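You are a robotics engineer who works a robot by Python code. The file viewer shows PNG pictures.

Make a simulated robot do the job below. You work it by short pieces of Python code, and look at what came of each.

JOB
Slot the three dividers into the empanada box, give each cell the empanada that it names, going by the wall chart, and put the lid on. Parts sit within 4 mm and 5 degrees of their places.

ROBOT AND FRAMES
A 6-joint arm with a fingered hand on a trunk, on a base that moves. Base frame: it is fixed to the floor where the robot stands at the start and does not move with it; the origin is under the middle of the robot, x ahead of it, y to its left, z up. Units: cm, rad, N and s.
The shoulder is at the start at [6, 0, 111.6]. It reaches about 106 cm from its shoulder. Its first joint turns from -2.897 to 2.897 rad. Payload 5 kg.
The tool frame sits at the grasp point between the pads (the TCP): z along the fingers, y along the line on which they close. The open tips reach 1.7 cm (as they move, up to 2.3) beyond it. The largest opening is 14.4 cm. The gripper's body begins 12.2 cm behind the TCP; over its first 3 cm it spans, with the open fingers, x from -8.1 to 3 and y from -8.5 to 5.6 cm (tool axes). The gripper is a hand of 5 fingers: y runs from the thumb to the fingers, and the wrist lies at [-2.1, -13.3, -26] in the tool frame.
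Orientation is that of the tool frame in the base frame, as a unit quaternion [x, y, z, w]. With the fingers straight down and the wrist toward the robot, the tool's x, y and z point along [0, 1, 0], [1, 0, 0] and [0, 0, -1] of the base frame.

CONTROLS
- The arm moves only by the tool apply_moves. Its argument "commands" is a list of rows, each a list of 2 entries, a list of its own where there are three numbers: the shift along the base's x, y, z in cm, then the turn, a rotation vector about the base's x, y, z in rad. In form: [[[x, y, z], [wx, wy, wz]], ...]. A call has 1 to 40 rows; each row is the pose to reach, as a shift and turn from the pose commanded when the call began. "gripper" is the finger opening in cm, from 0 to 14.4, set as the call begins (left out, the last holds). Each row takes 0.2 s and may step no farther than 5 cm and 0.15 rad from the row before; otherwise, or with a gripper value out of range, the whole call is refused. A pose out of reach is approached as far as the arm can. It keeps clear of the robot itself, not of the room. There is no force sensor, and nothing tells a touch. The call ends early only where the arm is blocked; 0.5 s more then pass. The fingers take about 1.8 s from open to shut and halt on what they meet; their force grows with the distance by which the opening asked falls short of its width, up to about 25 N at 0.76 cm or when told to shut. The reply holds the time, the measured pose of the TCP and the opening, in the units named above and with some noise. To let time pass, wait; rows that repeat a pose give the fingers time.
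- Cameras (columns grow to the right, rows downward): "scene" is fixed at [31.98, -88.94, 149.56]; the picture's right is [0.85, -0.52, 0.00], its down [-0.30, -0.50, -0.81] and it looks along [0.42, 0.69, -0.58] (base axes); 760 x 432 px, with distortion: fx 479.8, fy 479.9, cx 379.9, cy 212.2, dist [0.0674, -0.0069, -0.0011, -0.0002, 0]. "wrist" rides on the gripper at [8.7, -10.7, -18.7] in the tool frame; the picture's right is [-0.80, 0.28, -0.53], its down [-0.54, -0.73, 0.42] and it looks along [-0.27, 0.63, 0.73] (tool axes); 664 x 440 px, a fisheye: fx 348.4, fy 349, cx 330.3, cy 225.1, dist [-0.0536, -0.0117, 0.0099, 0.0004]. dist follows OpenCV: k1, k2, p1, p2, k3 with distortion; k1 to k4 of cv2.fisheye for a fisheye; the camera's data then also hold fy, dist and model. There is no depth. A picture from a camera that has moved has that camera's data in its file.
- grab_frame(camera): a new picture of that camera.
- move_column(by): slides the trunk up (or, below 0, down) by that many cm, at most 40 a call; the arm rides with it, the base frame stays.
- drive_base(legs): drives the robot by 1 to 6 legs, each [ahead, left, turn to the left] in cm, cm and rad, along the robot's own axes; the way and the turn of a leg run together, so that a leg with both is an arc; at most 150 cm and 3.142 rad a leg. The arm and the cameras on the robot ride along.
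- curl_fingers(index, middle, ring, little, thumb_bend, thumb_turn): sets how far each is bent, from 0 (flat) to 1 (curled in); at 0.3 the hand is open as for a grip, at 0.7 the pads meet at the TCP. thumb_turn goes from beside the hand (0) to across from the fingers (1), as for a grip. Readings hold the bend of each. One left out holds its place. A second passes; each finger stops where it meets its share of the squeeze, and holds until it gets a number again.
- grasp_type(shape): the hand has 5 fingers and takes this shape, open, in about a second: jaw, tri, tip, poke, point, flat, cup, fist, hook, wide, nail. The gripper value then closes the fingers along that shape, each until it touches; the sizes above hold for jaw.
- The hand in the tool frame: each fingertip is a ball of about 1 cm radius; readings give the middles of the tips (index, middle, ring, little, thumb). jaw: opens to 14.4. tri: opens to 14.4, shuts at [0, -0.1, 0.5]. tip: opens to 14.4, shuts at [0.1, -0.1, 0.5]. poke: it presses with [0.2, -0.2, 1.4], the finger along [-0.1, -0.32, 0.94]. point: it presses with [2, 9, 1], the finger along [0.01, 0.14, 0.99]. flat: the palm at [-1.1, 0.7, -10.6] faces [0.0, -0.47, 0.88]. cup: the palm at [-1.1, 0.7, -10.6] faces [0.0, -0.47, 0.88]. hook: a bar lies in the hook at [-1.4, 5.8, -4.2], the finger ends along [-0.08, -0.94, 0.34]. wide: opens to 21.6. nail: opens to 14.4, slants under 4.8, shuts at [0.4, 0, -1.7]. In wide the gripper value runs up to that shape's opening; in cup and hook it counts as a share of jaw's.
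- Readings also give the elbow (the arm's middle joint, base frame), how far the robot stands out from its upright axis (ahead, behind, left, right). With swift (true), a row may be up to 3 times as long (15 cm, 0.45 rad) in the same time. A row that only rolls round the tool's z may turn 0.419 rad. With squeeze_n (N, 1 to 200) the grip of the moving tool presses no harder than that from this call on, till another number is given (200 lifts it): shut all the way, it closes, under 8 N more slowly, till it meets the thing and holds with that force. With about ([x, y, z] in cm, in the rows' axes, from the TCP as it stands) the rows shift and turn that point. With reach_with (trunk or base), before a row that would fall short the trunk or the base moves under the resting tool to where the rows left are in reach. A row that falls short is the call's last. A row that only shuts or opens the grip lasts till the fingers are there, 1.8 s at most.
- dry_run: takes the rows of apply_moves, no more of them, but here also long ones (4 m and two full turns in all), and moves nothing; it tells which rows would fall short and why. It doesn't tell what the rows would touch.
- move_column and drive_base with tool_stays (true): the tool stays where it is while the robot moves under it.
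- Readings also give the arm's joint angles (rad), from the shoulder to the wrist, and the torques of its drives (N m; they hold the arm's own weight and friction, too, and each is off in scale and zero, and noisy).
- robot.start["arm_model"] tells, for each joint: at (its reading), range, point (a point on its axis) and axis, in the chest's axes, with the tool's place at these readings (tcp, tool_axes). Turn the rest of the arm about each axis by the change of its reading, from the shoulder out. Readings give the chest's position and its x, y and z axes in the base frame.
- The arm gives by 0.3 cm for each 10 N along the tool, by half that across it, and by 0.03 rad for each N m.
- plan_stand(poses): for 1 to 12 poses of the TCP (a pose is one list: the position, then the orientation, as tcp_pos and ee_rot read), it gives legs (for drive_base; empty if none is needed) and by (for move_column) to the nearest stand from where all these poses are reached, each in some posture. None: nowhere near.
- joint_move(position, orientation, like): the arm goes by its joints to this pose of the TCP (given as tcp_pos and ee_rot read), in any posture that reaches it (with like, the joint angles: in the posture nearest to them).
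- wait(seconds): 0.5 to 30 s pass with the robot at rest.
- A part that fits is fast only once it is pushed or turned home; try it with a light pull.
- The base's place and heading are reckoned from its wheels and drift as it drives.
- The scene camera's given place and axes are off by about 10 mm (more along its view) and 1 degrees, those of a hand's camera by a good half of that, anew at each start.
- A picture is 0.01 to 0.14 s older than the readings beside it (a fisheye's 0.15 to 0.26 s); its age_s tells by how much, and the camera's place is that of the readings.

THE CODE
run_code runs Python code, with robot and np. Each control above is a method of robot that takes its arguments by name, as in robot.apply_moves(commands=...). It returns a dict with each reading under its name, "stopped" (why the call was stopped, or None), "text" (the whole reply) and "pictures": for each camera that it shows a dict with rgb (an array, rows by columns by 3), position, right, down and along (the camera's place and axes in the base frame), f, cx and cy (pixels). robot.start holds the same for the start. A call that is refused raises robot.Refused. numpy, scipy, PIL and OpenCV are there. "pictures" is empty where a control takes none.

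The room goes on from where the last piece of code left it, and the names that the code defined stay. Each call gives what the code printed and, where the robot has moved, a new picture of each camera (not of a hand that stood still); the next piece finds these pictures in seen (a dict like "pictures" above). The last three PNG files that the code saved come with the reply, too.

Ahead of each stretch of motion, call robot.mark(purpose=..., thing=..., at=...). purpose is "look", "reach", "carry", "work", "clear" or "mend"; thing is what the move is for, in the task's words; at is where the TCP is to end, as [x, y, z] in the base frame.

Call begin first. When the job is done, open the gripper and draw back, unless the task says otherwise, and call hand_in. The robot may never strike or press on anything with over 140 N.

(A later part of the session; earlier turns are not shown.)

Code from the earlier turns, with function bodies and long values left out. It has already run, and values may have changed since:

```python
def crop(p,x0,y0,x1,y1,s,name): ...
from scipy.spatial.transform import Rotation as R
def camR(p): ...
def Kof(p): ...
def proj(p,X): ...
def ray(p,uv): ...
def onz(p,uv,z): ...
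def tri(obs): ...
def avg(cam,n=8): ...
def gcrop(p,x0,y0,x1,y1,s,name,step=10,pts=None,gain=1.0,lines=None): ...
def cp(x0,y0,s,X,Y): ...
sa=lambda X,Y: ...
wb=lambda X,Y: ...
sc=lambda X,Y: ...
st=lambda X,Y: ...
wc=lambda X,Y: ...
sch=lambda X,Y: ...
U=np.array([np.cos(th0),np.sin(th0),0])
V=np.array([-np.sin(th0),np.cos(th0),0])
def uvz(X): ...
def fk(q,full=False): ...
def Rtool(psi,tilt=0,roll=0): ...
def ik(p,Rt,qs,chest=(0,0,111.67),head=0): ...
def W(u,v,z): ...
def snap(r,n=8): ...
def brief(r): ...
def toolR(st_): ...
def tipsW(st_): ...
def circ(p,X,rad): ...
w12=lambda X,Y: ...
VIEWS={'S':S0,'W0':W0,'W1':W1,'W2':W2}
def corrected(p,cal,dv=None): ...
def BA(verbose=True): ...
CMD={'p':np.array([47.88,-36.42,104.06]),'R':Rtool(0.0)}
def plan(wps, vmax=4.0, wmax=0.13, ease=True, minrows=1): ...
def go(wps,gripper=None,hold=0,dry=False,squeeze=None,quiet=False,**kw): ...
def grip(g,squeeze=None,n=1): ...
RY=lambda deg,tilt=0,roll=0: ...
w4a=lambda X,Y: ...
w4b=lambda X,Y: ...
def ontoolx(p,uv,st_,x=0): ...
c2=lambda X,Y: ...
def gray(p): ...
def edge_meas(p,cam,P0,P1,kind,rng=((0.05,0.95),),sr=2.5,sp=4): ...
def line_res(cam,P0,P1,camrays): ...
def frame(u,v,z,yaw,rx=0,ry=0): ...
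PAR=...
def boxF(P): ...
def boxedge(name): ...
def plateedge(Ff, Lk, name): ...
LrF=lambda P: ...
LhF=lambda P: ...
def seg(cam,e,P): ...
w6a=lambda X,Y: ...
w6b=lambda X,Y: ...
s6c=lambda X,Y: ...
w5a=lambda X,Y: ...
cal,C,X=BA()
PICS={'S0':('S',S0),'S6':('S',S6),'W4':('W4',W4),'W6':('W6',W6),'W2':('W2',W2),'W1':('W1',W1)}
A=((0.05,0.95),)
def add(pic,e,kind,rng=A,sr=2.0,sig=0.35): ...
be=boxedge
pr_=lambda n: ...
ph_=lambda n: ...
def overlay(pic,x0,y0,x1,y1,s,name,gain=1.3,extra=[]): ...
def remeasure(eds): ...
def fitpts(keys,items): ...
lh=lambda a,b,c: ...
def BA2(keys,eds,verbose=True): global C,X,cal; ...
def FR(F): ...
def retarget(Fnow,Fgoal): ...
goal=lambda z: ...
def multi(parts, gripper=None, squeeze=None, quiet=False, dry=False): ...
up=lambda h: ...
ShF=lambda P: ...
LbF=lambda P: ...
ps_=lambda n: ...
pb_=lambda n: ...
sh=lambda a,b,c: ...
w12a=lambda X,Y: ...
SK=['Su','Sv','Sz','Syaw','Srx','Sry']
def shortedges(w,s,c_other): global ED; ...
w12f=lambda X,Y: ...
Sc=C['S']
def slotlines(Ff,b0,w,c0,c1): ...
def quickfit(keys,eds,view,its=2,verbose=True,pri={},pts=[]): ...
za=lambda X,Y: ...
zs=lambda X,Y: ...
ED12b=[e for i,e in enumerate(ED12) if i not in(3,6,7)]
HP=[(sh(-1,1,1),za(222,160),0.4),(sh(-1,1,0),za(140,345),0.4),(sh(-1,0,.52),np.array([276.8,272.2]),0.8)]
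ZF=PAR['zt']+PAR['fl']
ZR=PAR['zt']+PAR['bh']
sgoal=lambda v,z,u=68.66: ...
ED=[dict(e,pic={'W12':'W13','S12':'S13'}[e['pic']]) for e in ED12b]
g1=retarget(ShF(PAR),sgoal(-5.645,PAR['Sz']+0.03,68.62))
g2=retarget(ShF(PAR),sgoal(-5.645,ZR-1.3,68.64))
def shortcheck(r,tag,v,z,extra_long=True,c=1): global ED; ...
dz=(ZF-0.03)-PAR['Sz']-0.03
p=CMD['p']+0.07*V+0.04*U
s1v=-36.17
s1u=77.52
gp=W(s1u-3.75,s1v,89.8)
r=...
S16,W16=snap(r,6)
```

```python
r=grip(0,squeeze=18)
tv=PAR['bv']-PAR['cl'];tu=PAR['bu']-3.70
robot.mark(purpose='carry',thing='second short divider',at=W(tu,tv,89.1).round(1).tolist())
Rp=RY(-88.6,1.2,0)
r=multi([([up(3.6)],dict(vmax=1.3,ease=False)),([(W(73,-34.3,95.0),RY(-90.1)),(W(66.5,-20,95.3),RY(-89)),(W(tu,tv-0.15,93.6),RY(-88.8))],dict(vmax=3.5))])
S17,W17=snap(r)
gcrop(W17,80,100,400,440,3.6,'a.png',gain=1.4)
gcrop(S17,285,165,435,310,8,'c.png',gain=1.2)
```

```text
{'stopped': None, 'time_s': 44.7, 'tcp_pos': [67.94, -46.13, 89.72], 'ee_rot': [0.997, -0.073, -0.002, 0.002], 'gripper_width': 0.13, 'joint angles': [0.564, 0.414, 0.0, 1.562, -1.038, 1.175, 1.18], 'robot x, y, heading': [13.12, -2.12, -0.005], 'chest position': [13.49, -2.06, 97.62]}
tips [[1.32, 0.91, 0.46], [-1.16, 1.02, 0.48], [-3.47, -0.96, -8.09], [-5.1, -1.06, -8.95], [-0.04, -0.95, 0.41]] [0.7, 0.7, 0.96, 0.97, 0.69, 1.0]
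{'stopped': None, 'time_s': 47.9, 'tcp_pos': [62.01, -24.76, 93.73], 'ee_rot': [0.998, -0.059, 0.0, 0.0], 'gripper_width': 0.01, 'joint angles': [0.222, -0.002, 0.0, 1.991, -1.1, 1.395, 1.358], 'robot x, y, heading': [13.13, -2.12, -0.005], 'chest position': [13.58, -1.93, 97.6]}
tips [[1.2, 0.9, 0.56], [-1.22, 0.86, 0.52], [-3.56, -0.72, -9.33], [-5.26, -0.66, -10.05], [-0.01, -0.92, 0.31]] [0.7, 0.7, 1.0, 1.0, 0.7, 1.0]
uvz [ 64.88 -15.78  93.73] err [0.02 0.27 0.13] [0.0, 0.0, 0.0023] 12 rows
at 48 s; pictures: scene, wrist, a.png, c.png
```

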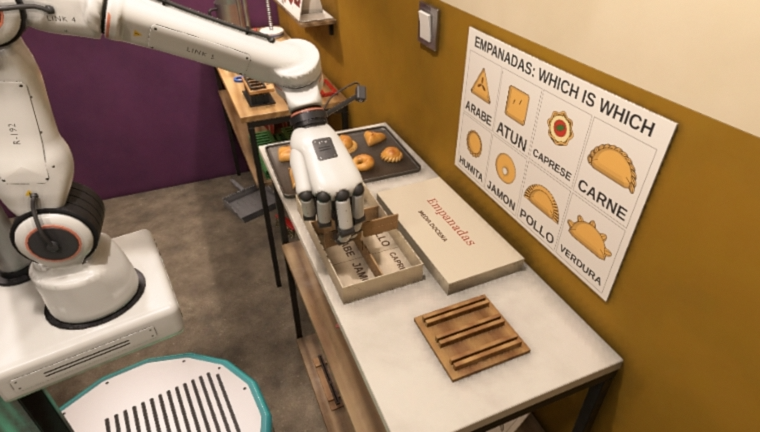

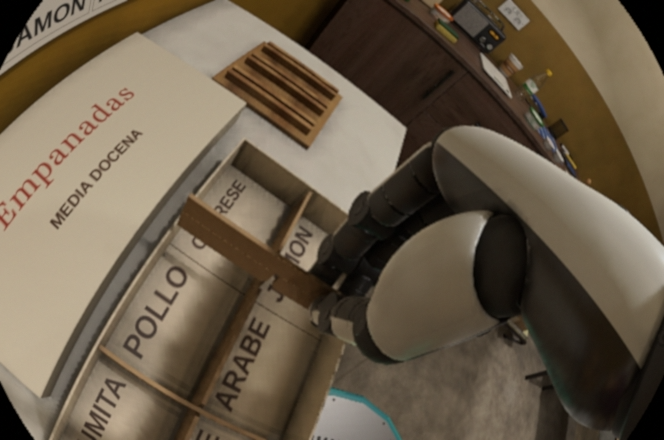

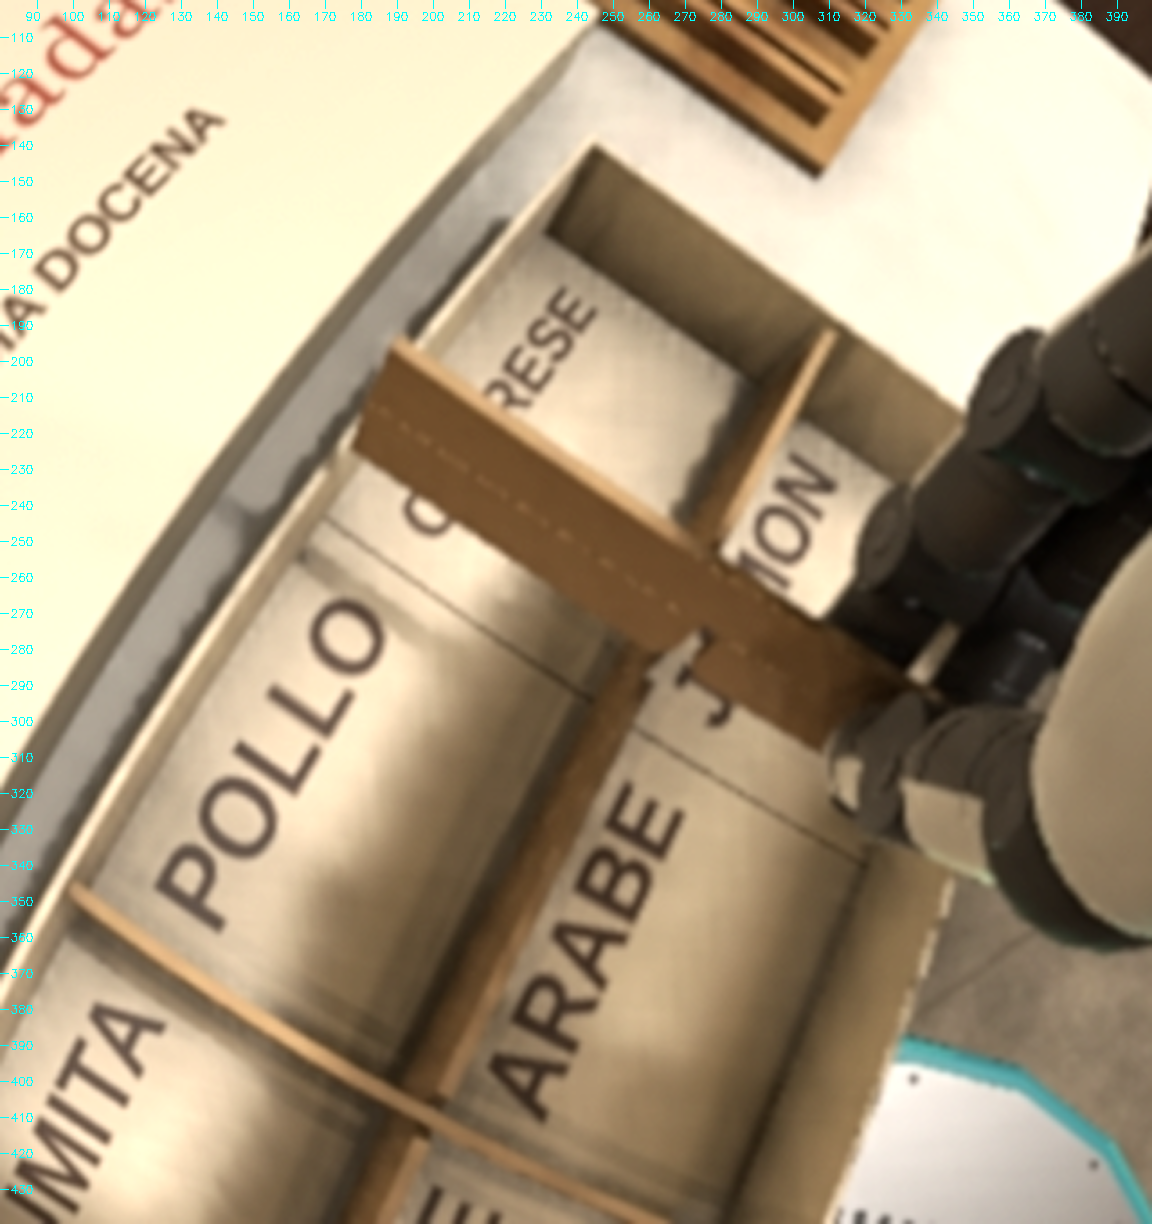

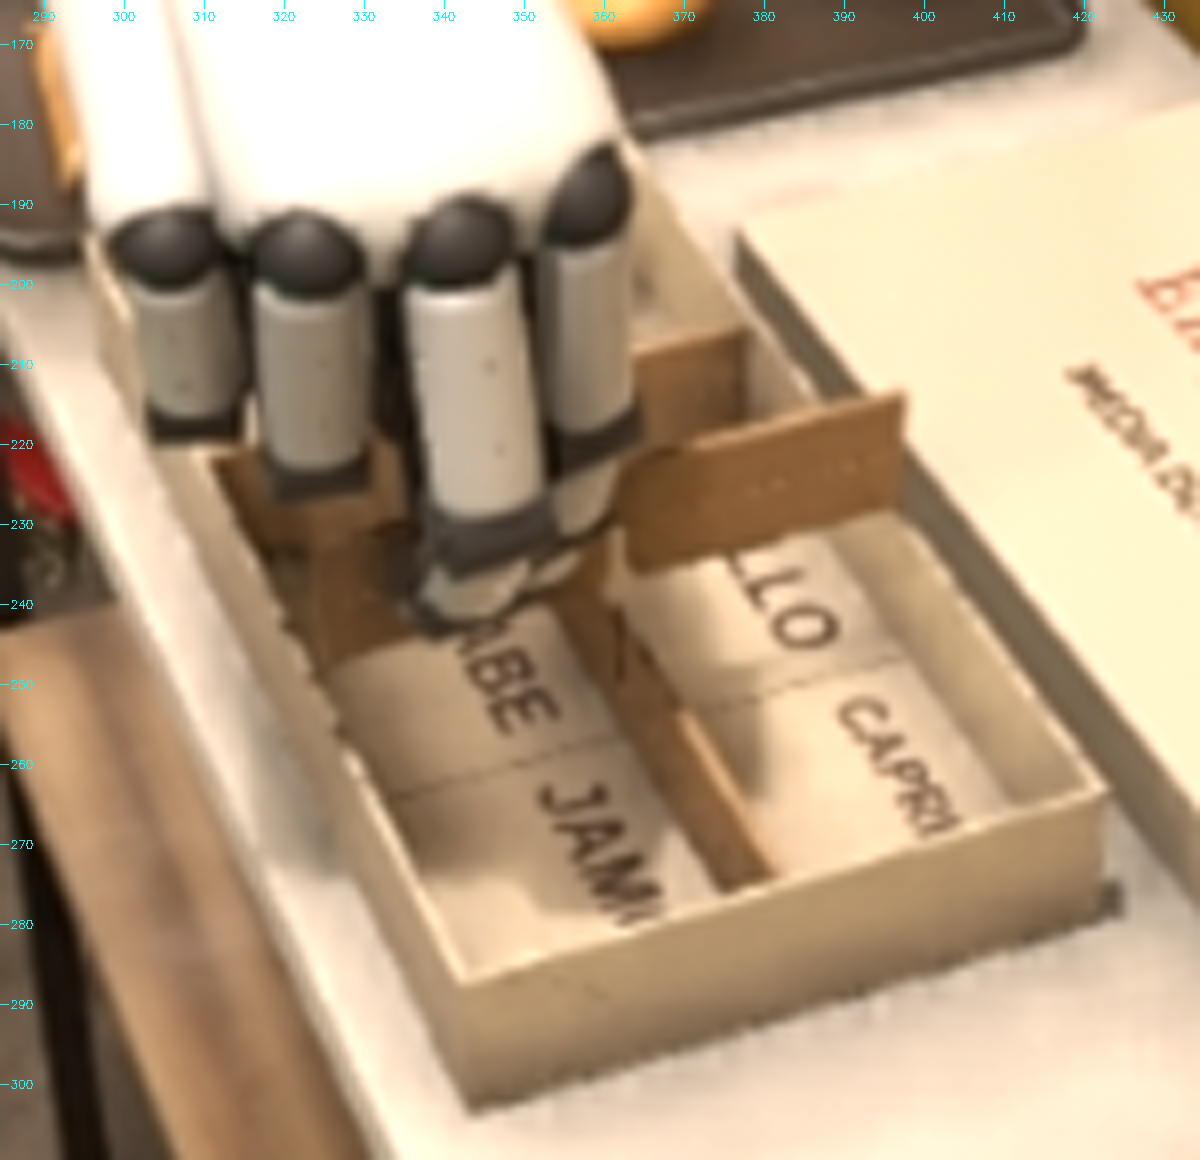

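```python
VIEWS['W17']=W17;PICS['W17']=('W17',W17);PICS['S17']=('S',S17);PICS['S16']=('S',S16);C['W17']=corrected(W17,cal)
a17=lambda X,Y:cp(80,100,3.6,X,Y)
BOX0={k:PAR[k] for k in('bu','bv','byaw')}
PAR.update(Su=68.6,Sv=-15.9,Sz=90.9,Syaw=0,Srx=0,Sry=0,bu=68.7,byaw=-0.008,Lbu=68.8,Lbyaw=-0.007,Av=-5.65,Ayaw=-0.005,Az=0.0)
HP=[(sh(-1,1,1),a17(391,350),0.4),(sh(-1,1,0),a17(352,449),0.5)]
fitpts(SK,[(C['W17'],HP[0][0],HP[0][1]),(C['W17'],HP[1][0],HP[1][1]),(C['W17'],sh(-1,0,.52),a17(708,634)),(Sc,sh(0,1,1),s6c(906,394)),(Sc,sh(1,1,0),s6c(904,507)),(Sc,sh(1,-1,0),s6c(322,672)),(Sc,sh(0,-1,1),s6c(316,548))])
AF=lambda P:frame(P['bu'],P['Av'],P['zt']+P['fl']+P['Az'],P['Ayaw']-np.pi/2)
def edges2(w,s):
    global ED;ED=[]
    add(w,ps_('top_m'),'step',((0.02,0.36),),2.5);add(w,ps_('top_p'),'step',((0.12,0.36),),2,0.6);add(w,ps_('bot_m'),'step',((0.04,0.38),(0.6,0.72)),2.5)
    add(s,ps_('bot_p'),'step',((0.08,0.4),(0.8,0.95)),2);add(s,ps_('top_c'),'bright',((0.05,0.35),),1.5,0.5)
    add(w,be('c2'),'dark',((0.03,0.4),(0.55,0.95)),3);add(w,be('N_in'),'step',((0.42,0.6),),3);add(w,be('F_rim'),'bright',((0.25,0.62),(0.8,0.92)),3.5,0.5)
    add(w,be('R_fl'),'step',((0.22,0.4),(0.65,0.95)),2.5,0.6);add(w,be('R_in'),'step',((0.25,0.95),),2,0.6)
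    add(w,pb_('top_c'),'bright',((0.3,0.4),(0.85,0.97)),3,0.5);add(w,pb_('top_m'),'step',((0.4,0.62),),2.5)
    add(s,be('R_rim'),'bright',A,1.5);add(s,be('N_rim'),'bright',((0.7,0.95),),1.5);add(s,be('F_rim'),'bright',((0.72,0.95),),1.5,0.6);add(s,pb_('bot_m'),'step',((0.65,0.8),),2)
    add('S16',be('N_rim'),'bright',((0.03,0.3),(0.75,0.97)),1.5);add('S16',be('c2'),'dark',((0.15,0.45),),1.5);add('S16',be('L_rim'),'bright',((0.5,0.95),),1.5,0.7)
    return ED
ED=edges2('W17','S17')
quickfit(SK+['Lbu','Lbyaw','bu','bv','byaw'],ED,'W17',its=3,pts=[('W17',)+h for h in HP]+[('S',sh(1,1,.5),s6c(905,452),0.7)])
overlay('W17',80,100,400,440,3.6,'a.png',extra=slotlines(ShF,0,0.22,0,0.5)+slotlines(LbF,-5.135,0.22,0.5,1)+[ps_('e+_m'),plateedge(AF,'Ls','top_c')]);overlay('S17',315,195,430,310,10,'c.png',1.3,extra=[ps_('e+_p'),ps_('e-_m')])
```

```text
{'Su': np.float64(68.5376), 'Sv': np.float64(-15.5499), 'Sz': np.float64(90.6103), 'Syaw': np.float64(0.0023), 'Srx': np.float64(0.0046), 'Sry': np.float64(0.0407)} [-0.2 -0.1 -0.6 -0.4  0.  -0.3 -1.   0.1 -1.   0.7 -0.2 -0.2 -0.8  0.2]
cost 26.8 dv [ 0.02 -0.14 -0.1 ] [-0.0028, -0.0028, 0.0013]
Su=68.583±0.035; Sv=-15.677±0.032; Sz=90.830±0.038; Syaw=0.012±0.005; Srx=0.003±0.006; Sry=0.036±0.005; Lbu=68.764±0.027; Lbyaw=-0.006±0.003; bu=68.615±0.025; bv=-10.771±0.032; byaw=-0.004±0.002
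[('W17', 21, -0.07), ('W17', 10, 0.05), ('W17', 23, 0.02), ('S17', 7, 0.05), ('S17', 5, -0.17), ('W17', 33, -0.05), ('W17', 17, 0.54), ('W17', 50, -0.09), ('W17', 17, 0.26), ('W17', 29, -0.28), ('W17', 16, -0.33), ('W17', 21, 0.11), ('S17', 18, -0.0), ('S17', 7, -0.15), ('S17', 6, 0.12), ('S17', 4, 0.31), ('S16', 11, -0.15), ('S16', 5, 0.15), ('S16', 7, 0.16)]
[[0.2, -0.2], [-0.2, -0.0], [-0.5, -0.2]]
at 48 s; pictures: a.png, c.png
```

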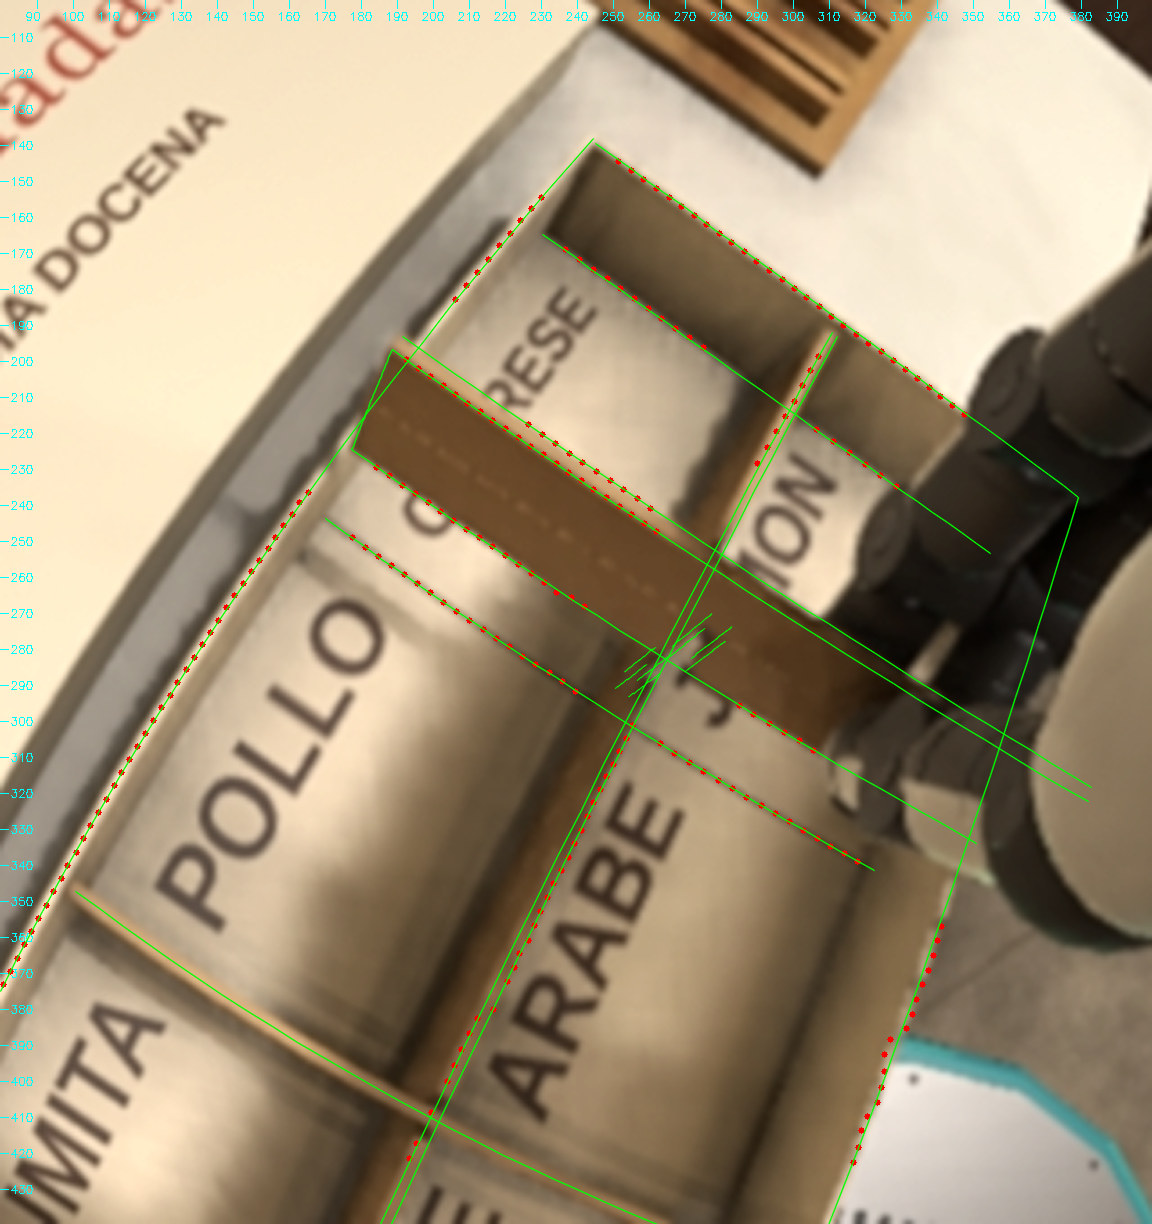

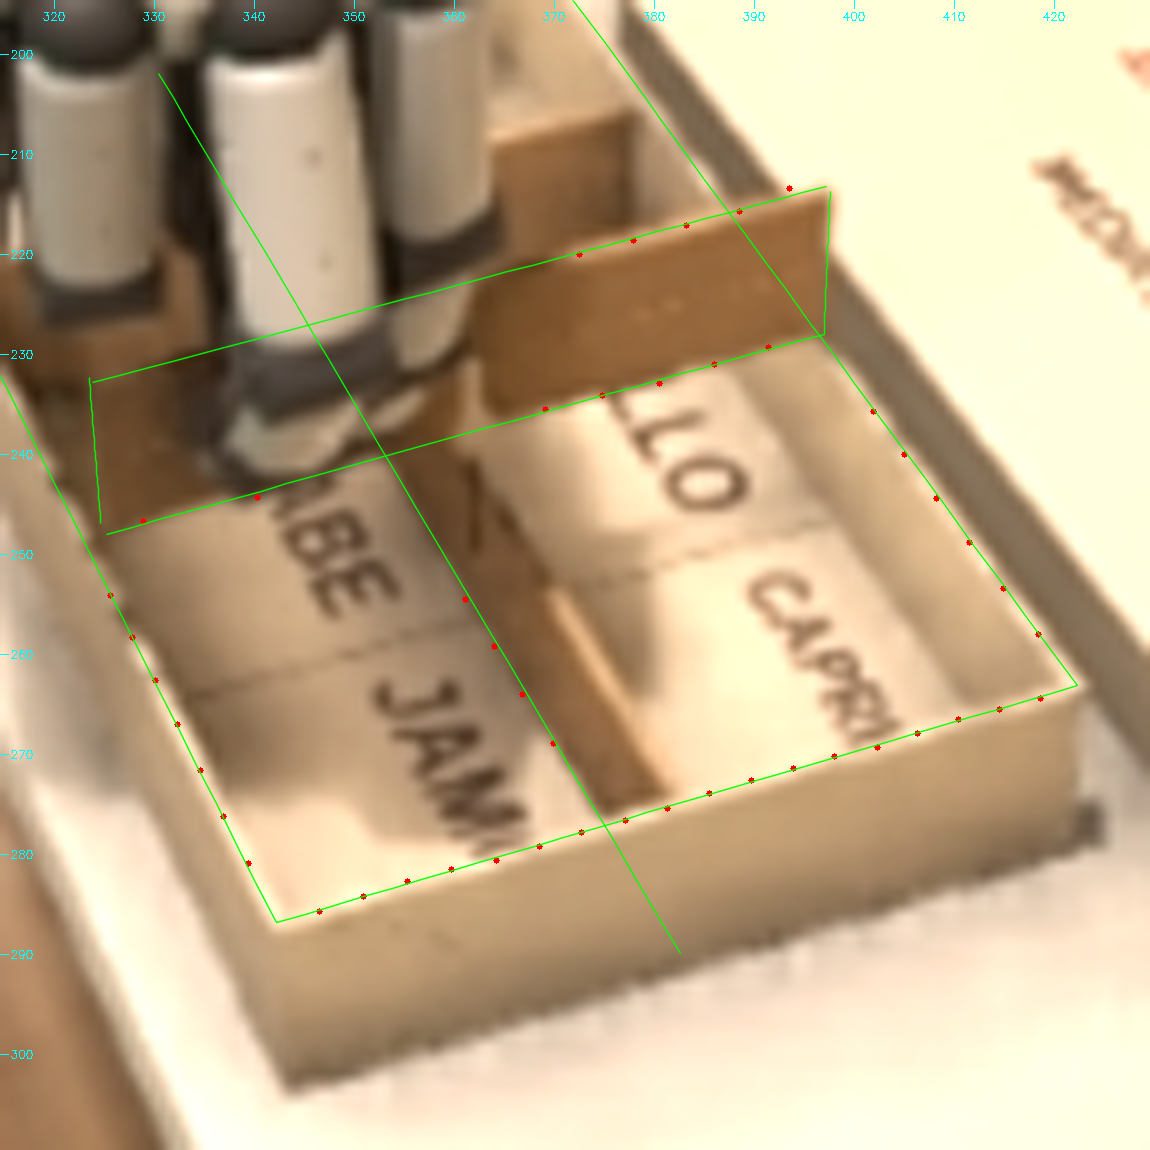

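```python
g=retarget(ShF(PAR),sgoal(-15.92,ZR+0.2,68.62));print(uvz(g[0]))
r=go([g],vmax=0.3,wmax=0.02,ease=False)
def check2(r,tag,z,keys=SK,np_=2):
    global ED
    s,w=snap(r);VIEWS['W'+tag]=w;PICS['W'+tag]=('W'+tag,w);PICS['S'+tag]=('S',s)
    PAR.update(Su=68.62,Sv=-15.92,Sz=z,Syaw=PAR['byaw'],Srx=0,Sry=0)
    ED=edges2('W'+tag,'S'+tag)
    if z<87: ED=[e for i,e in enumerate(ED) if i!=5]
    quickfit(keys,ED,'W'+tag,its=3,pts=[('W'+tag,)+h for h in HP[:np_]])
    overlay('W'+tag,140,130,360,360,5.5,'a.png',extra=[ps_('e+_m')]);overlay('S'+tag,315,195,430,310,10,'c.png',1.3,extra=[ps_('e+_p'),ps_('e-_m')])
check2(r,'18',ZR+0.2)
```

```text
[[ 64.94 -16.13  93.15]]
{'stopped': None, 'time_s': 48.6, 'tcp_pos': [62.08, -25.03, 93.28], 'ee_rot': [0.998, -0.068, -0.001, 0.017], 'gripper_width': 0.01, 'joint angles': [0.204, 0.016, 0.0, 1.997, -1.143, 1.408, 1.408], 'robot x, y, heading': [13.13, -2.12, -0.005], 'chest position': [13.59, -1.92, 97.6]}
tips [[1.2, 0.9, 0.56], [-1.22, 0.86, 0.52], [-3.56, -0.72, -9.33], [-5.26, -0.66, -10.05], [-0.01, -0.92, 0.31]] [0.7, 0.7, 1.0, 1.0, 0.7, 1.0]
uvz [ 64.99 -16.03  93.28] err [0.07 0.09 0.13] [0.0012, -0.0034, 0.0009] 2 rows
cost 64.7 dv [ 0.02 -0.03 -0.  ] [0.0068, 0.0009, 0.0025]
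Su=68.707±0.040; Sv=-15.958±0.024; Sz=90.347±0.034; Syaw=-0.008±0.004; Srx=-0.004±0.007; Sry=-0.070±0.008
[('W18', 14, 0.6), ('W18', 23, 0.01), ('S18', 6, 0.24), ('S18', 5, -0.75), ('W18', 35, -0.12), ('W18', 17, 0.09), ('W18', 51, 0.05), ('W18', 16, 0.6), ('W18', 29, -0.17), ('W18', 18, -0.45), ('W18', 23, 0.2), ('S18', 18, -0.0), ('S18', 7, -0.13), ('S18', 6, 0.14), ('S18', 4, 0.25), ('S16', 11, -0.13), ('S16', 5, 0.15), ('S16', 7, 0.16)]
[[-2.1, 3.2], [0.3, 0.0]]
at 49 s; pictures: scene, wrist, a.png, c.png
```

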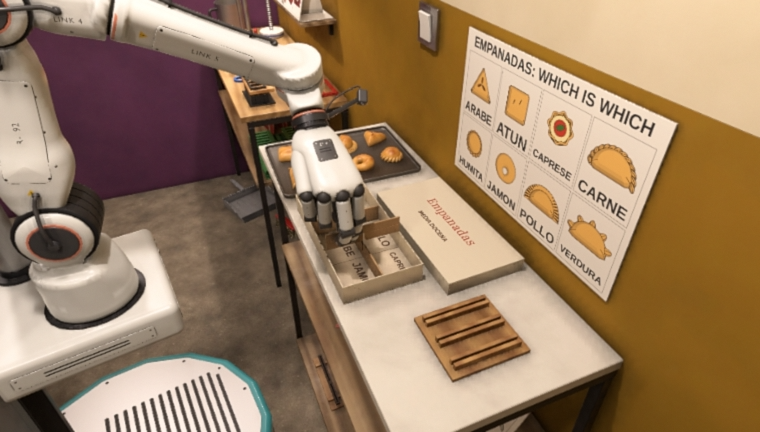

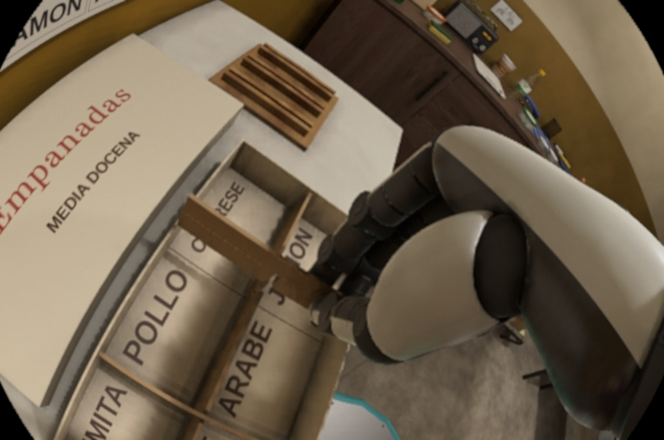

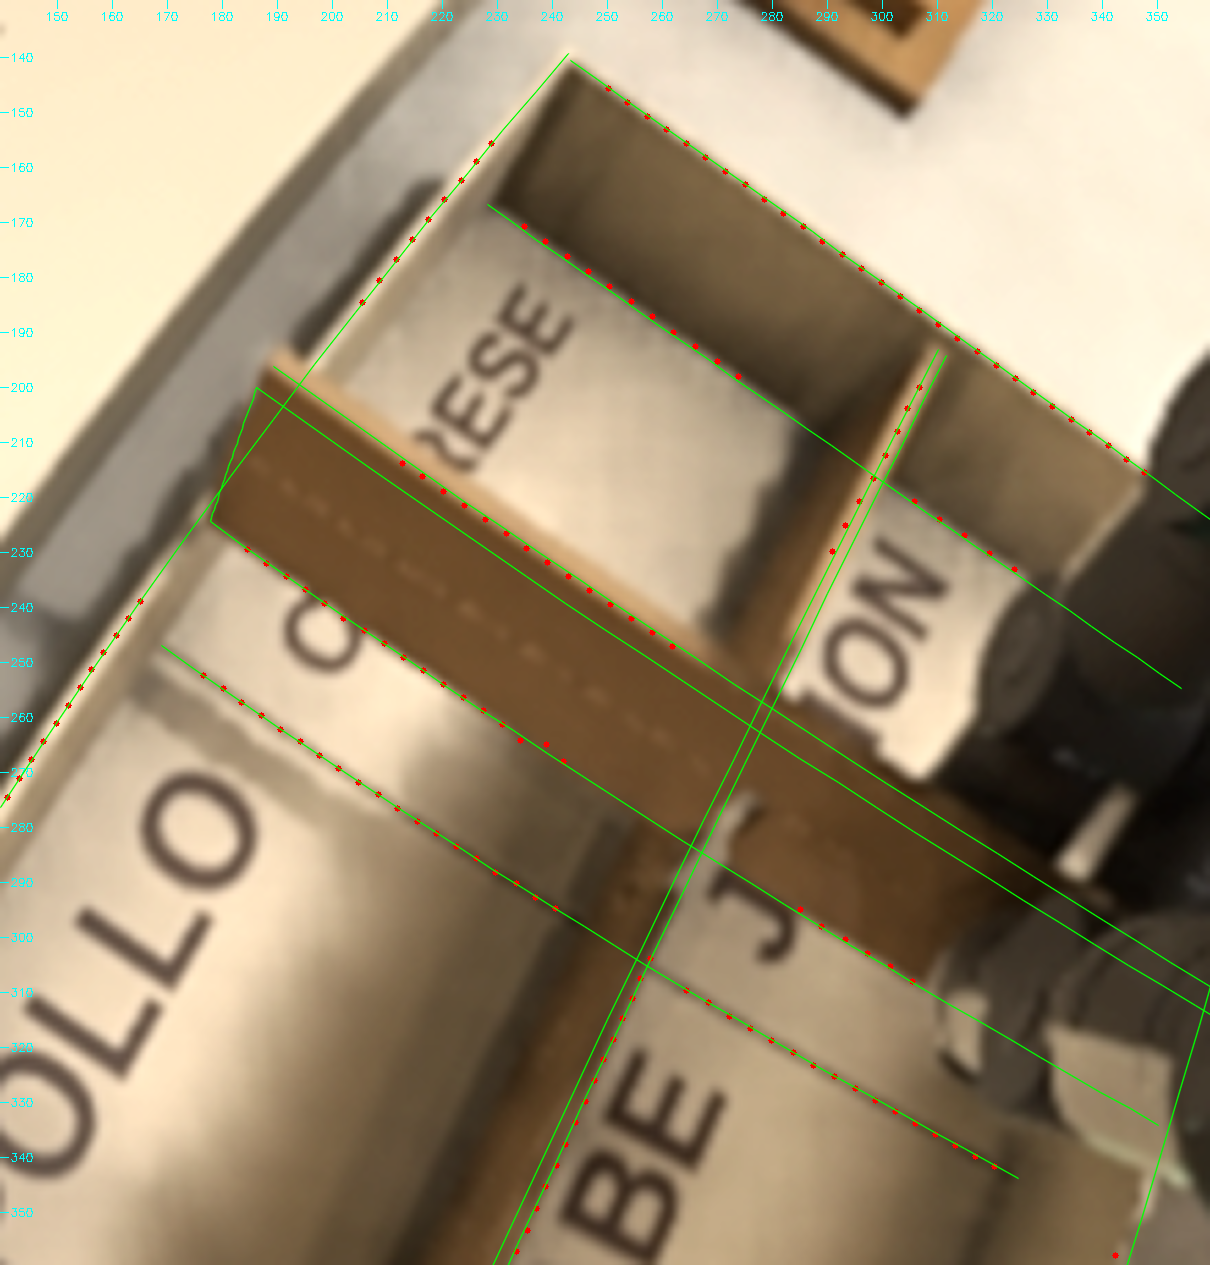

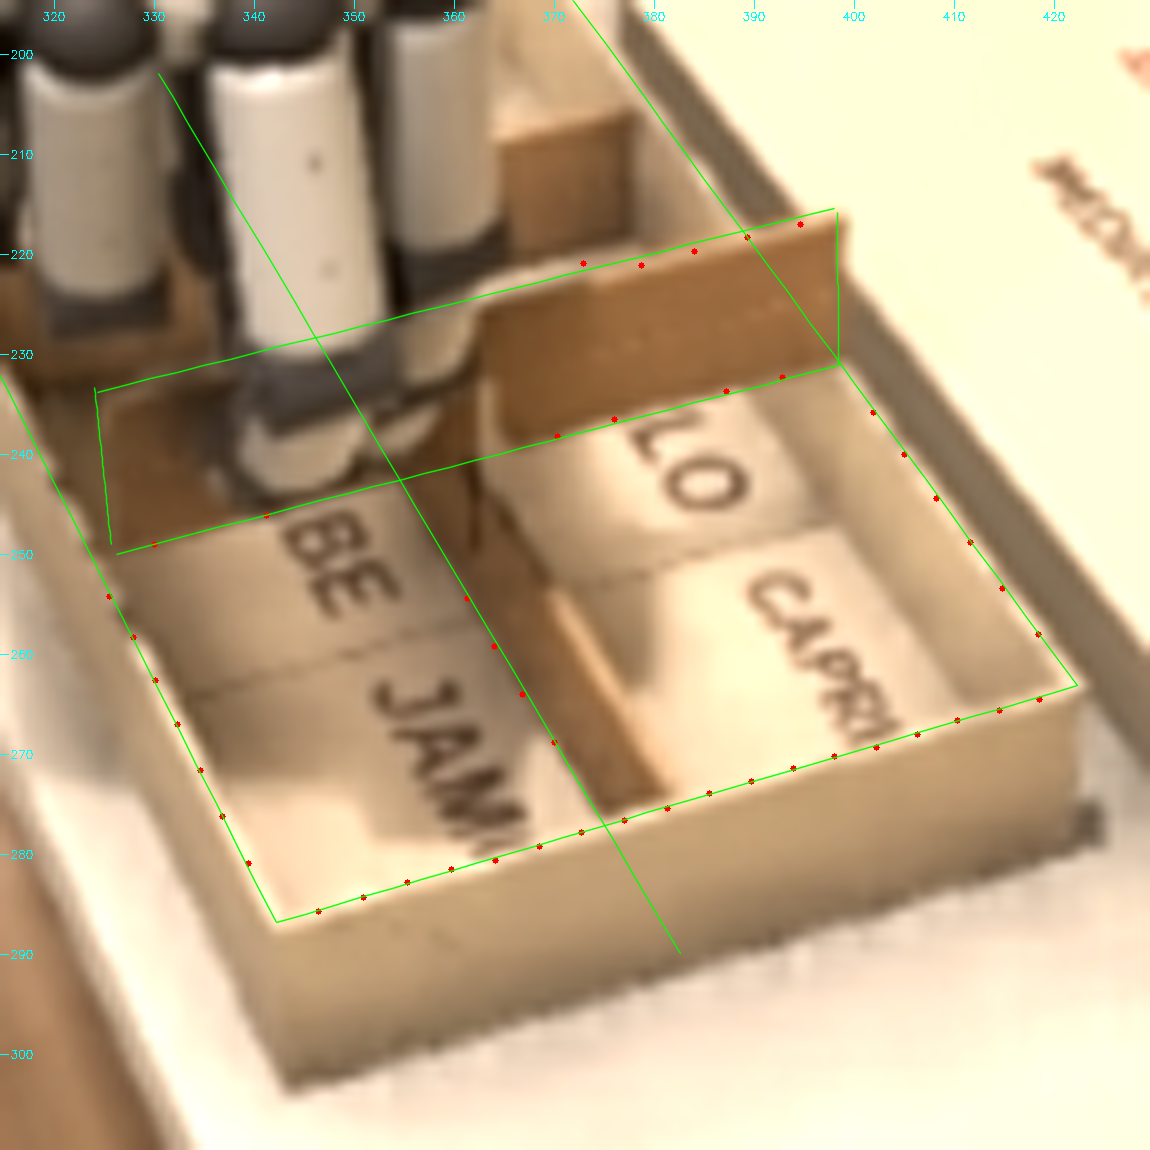

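```python
P17=dict(PAR,Su=68.583,Sv=-15.677,Sz=90.830,Syaw=0.012,Srx=0.003,Sry=0.036)
def seedS(view):
    o,Rm=FR(ShF(P17));a=C['W17'];b=C[view];D=camR(b).T@camR(a)
    o=b['position']+D@(o-a['position']);Rm=np.c_[U,V,[0,0,1]].T@D@Rm
    yaw,ry,rx=R.from_matrix(Rm).as_euler('ZYX');u,v,z=uvz(o)[0]
    PAR.update(Su=u,Sv=v,Sz=z,Syaw=yaw+np.pi/2,Srx=rx,Sry=ry);print('seed',np.round([u,v,z,yaw+np.pi/2,rx,ry],3).tolist())
def refit2(tag,z,np_=2):
    global ED
    ED=edges2('W'+tag,'S'+tag)
    if z<87: ED=[e for i,e in enumerate(ED) if i!=5]
    quickfit([],ED[5:],'W'+tag,its=2,verbose=False);seedS('W'+tag)
    quickfit(SK,ED,'W'+tag,its=2,pts=[('W'+tag,)+h for h in HP[:np_]])
    overlay('W'+tag,140,130,360,360,5.5,'a.png',extra=[ps_('e+_m')]);overlay('S'+tag,315,195,430,310,10,'c.png',1.3,extra=[ps_('e+_p'),ps_('e-_m')])
def check2(r,tag,z,np_=2):
    s,w=snap(r);VIEWS['W'+tag]=w;PICS['W'+tag]=('W'+tag,w);PICS['S'+tag]=('S',s);refit2(tag,z,np_)
refit2('18',90)
```

```text
seed [68.719, -15.922, 90.43, -0.002, 0.0, 0.007]
cost 40.5 dv [ 0.01 -0.03 -0.01] [0.0066, 0.0005, 0.0028]
Su=68.715±0.027; Sv=-15.939±0.023; Sz=90.406±0.032; Syaw=-0.003±0.004; Srx=-0.003±0.006; Sry=0.008±0.005
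[('W18', 21, -0.1), ('W18', 13, 0.09), ('W18', 23, 0.01), ('S18', 7, 0.02), ('S18', 5, -0.28), ('W18', 35, -0.1), ('W18', 17, 0.18), ('W18', 51, 0.07), ('W18', 16, 0.6), ('W18', 29, -0.18), ('W18', 18, -0.47), ('W18', 23, 0.17), ('S18', 18, -0.0), ('S18', 7, -0.13), ('S18', 6, 0.14), ('S18', 4, 0.25), ('S16', 11, -0.13), ('S16', 5, 0.15), ('S16', 7, 0.16)]
[[0.1, -0.2], [-0.1, 0.0]]
at 49 s; pictures: a.png, c.png
```

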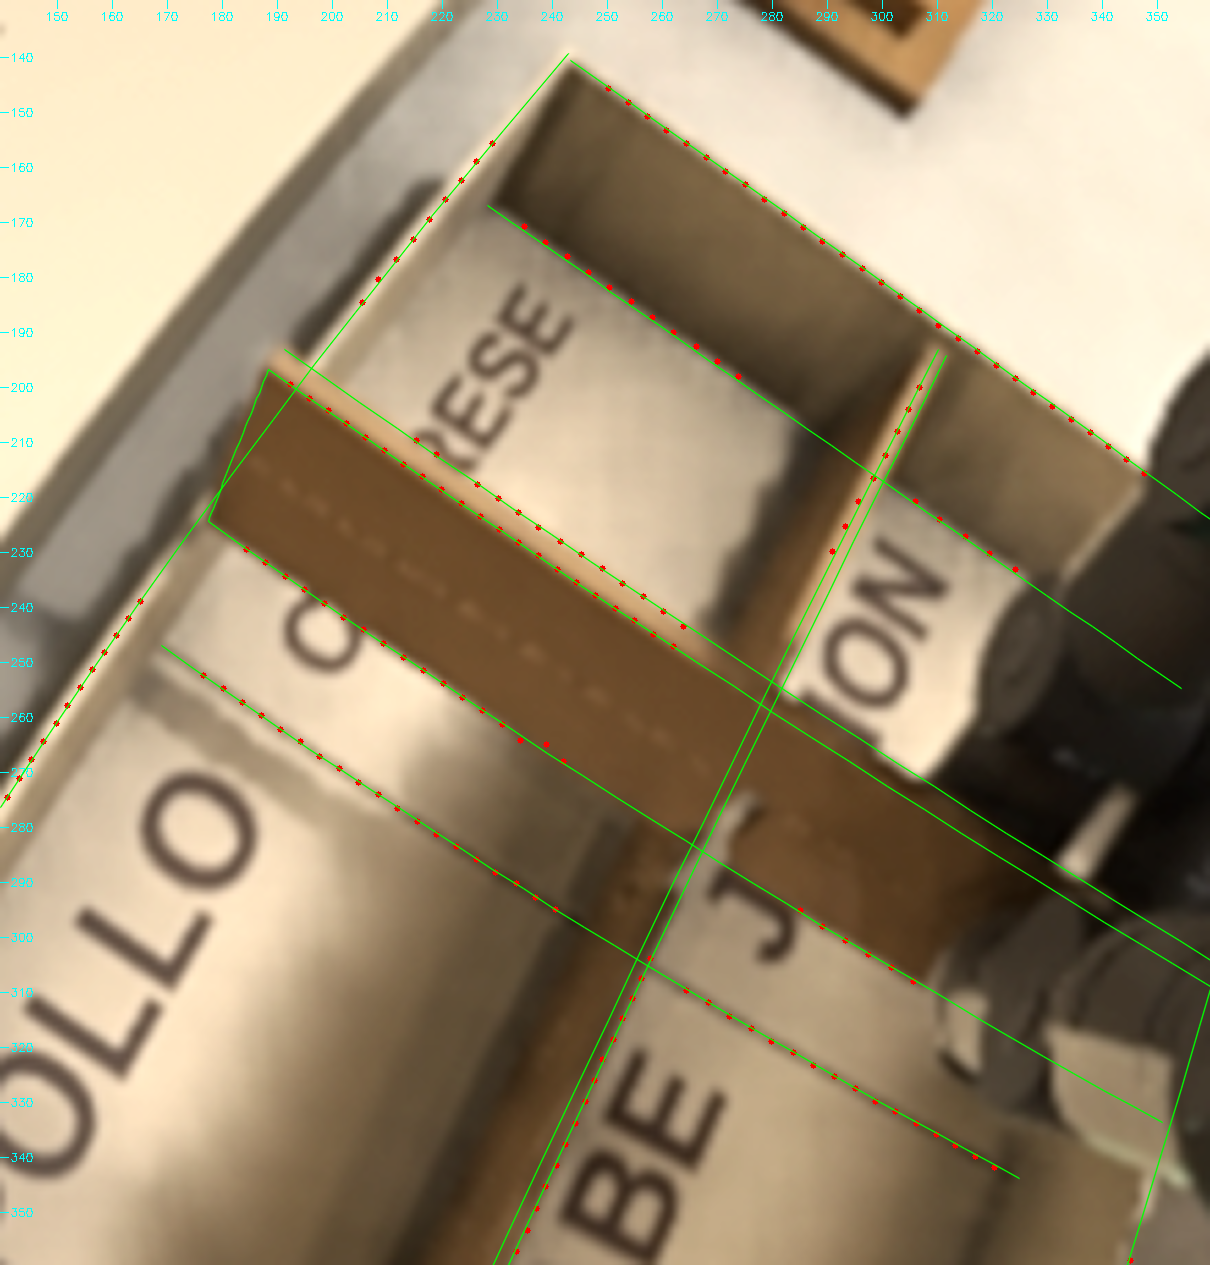

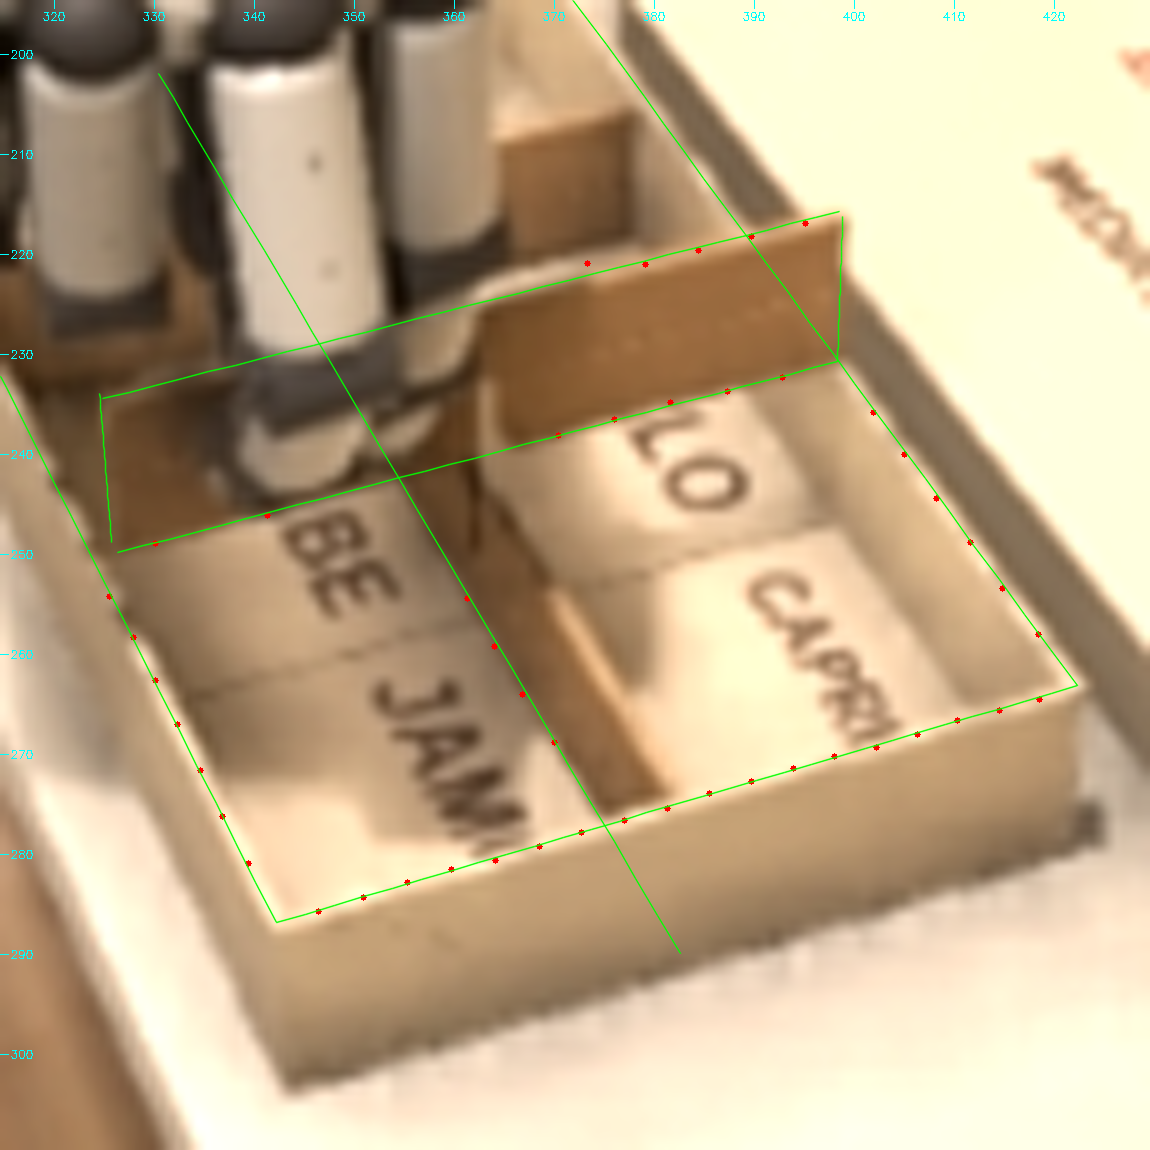

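```python
robot.mark(purpose='work',thing='second short divider',at=(CMD['p']+[0,0,-4.2]).round(1).tolist())
p=CMD['p']-0.12*U+0.02*V
r=multi([([(p+[0,0,-0.05],CMD['R'])],dict(ease=False)),([(p+[0,0,-1.5],CMD['R'])],dict(vmax=0.4,ease=False))])
check2(r,'19',88.9)
```

```text
{'stopped': None, 'time_s': 50.1, 'tcp_pos': [61.98, -25.03, 91.66], 'ee_rot': [0.998, -0.068, -0.003, 0.016], 'gripper_width': 0.01, 'joint angles': [0.204, 0.03, 0.0, 2.023, -1.141, 1.37, 1.452], 'robot x, y, heading': [13.13, -2.12, -0.005], 'chest position': [13.59, -1.93, 97.6]}
tips [[1.2, 0.9, 0.56], [-1.22, 0.86, 0.52], [-3.54, -0.72, -9.29], [-5.26, -0.66, -10.05], [-0.01, -0.92, 0.31]] [0.7, 0.7, 1.0, 1.0, 0.7, 1.0]
uvz [ 64.89 -16.05  91.66] err [0.08 0.06 0.01] [0.0035, 0.0004, 0.0008] 5 rows
seed [68.592, -16.025, 88.666, -0.006, -0.0, 0.002]
cost 37.1 dv [-0.01 -0.11 -0.2 ] [-0.0018, -0.0, 0.0009]
Su=68.592±0.028; Sv=-16.009±0.023; Sz=88.666±0.031; Syaw=-0.005±0.004; Srx=0.000±0.006; Sry=0.006±0.006
[('W19', 21, -0.08), ('W19', 14, 0.11), ('W19', 24, -0.19), ('S19', 7, 0.13), ('S19', 5, -0.16), ('W19', 36, -0.01), ('W19', 15, 0.06), ('W19', 55, -0.35), ('W19', 19, 0.31), ('W19', 31, -0.38), ('W19', 18, -0.27), ('W19', 16, 0.32), ('S19', 18, -0.0), ('S19', 7, -0.13), ('S19', 6, 0.09), ('S19', 4, 0.25), ('S16', 11, -0.13), ('S16', 5, 0.15), ('S16', 7, 0.16)]
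[[0.2, -0.2], [-0.3, 0.2]]
at 50 s; pictures: scene, wrist, a.png, c.png
```

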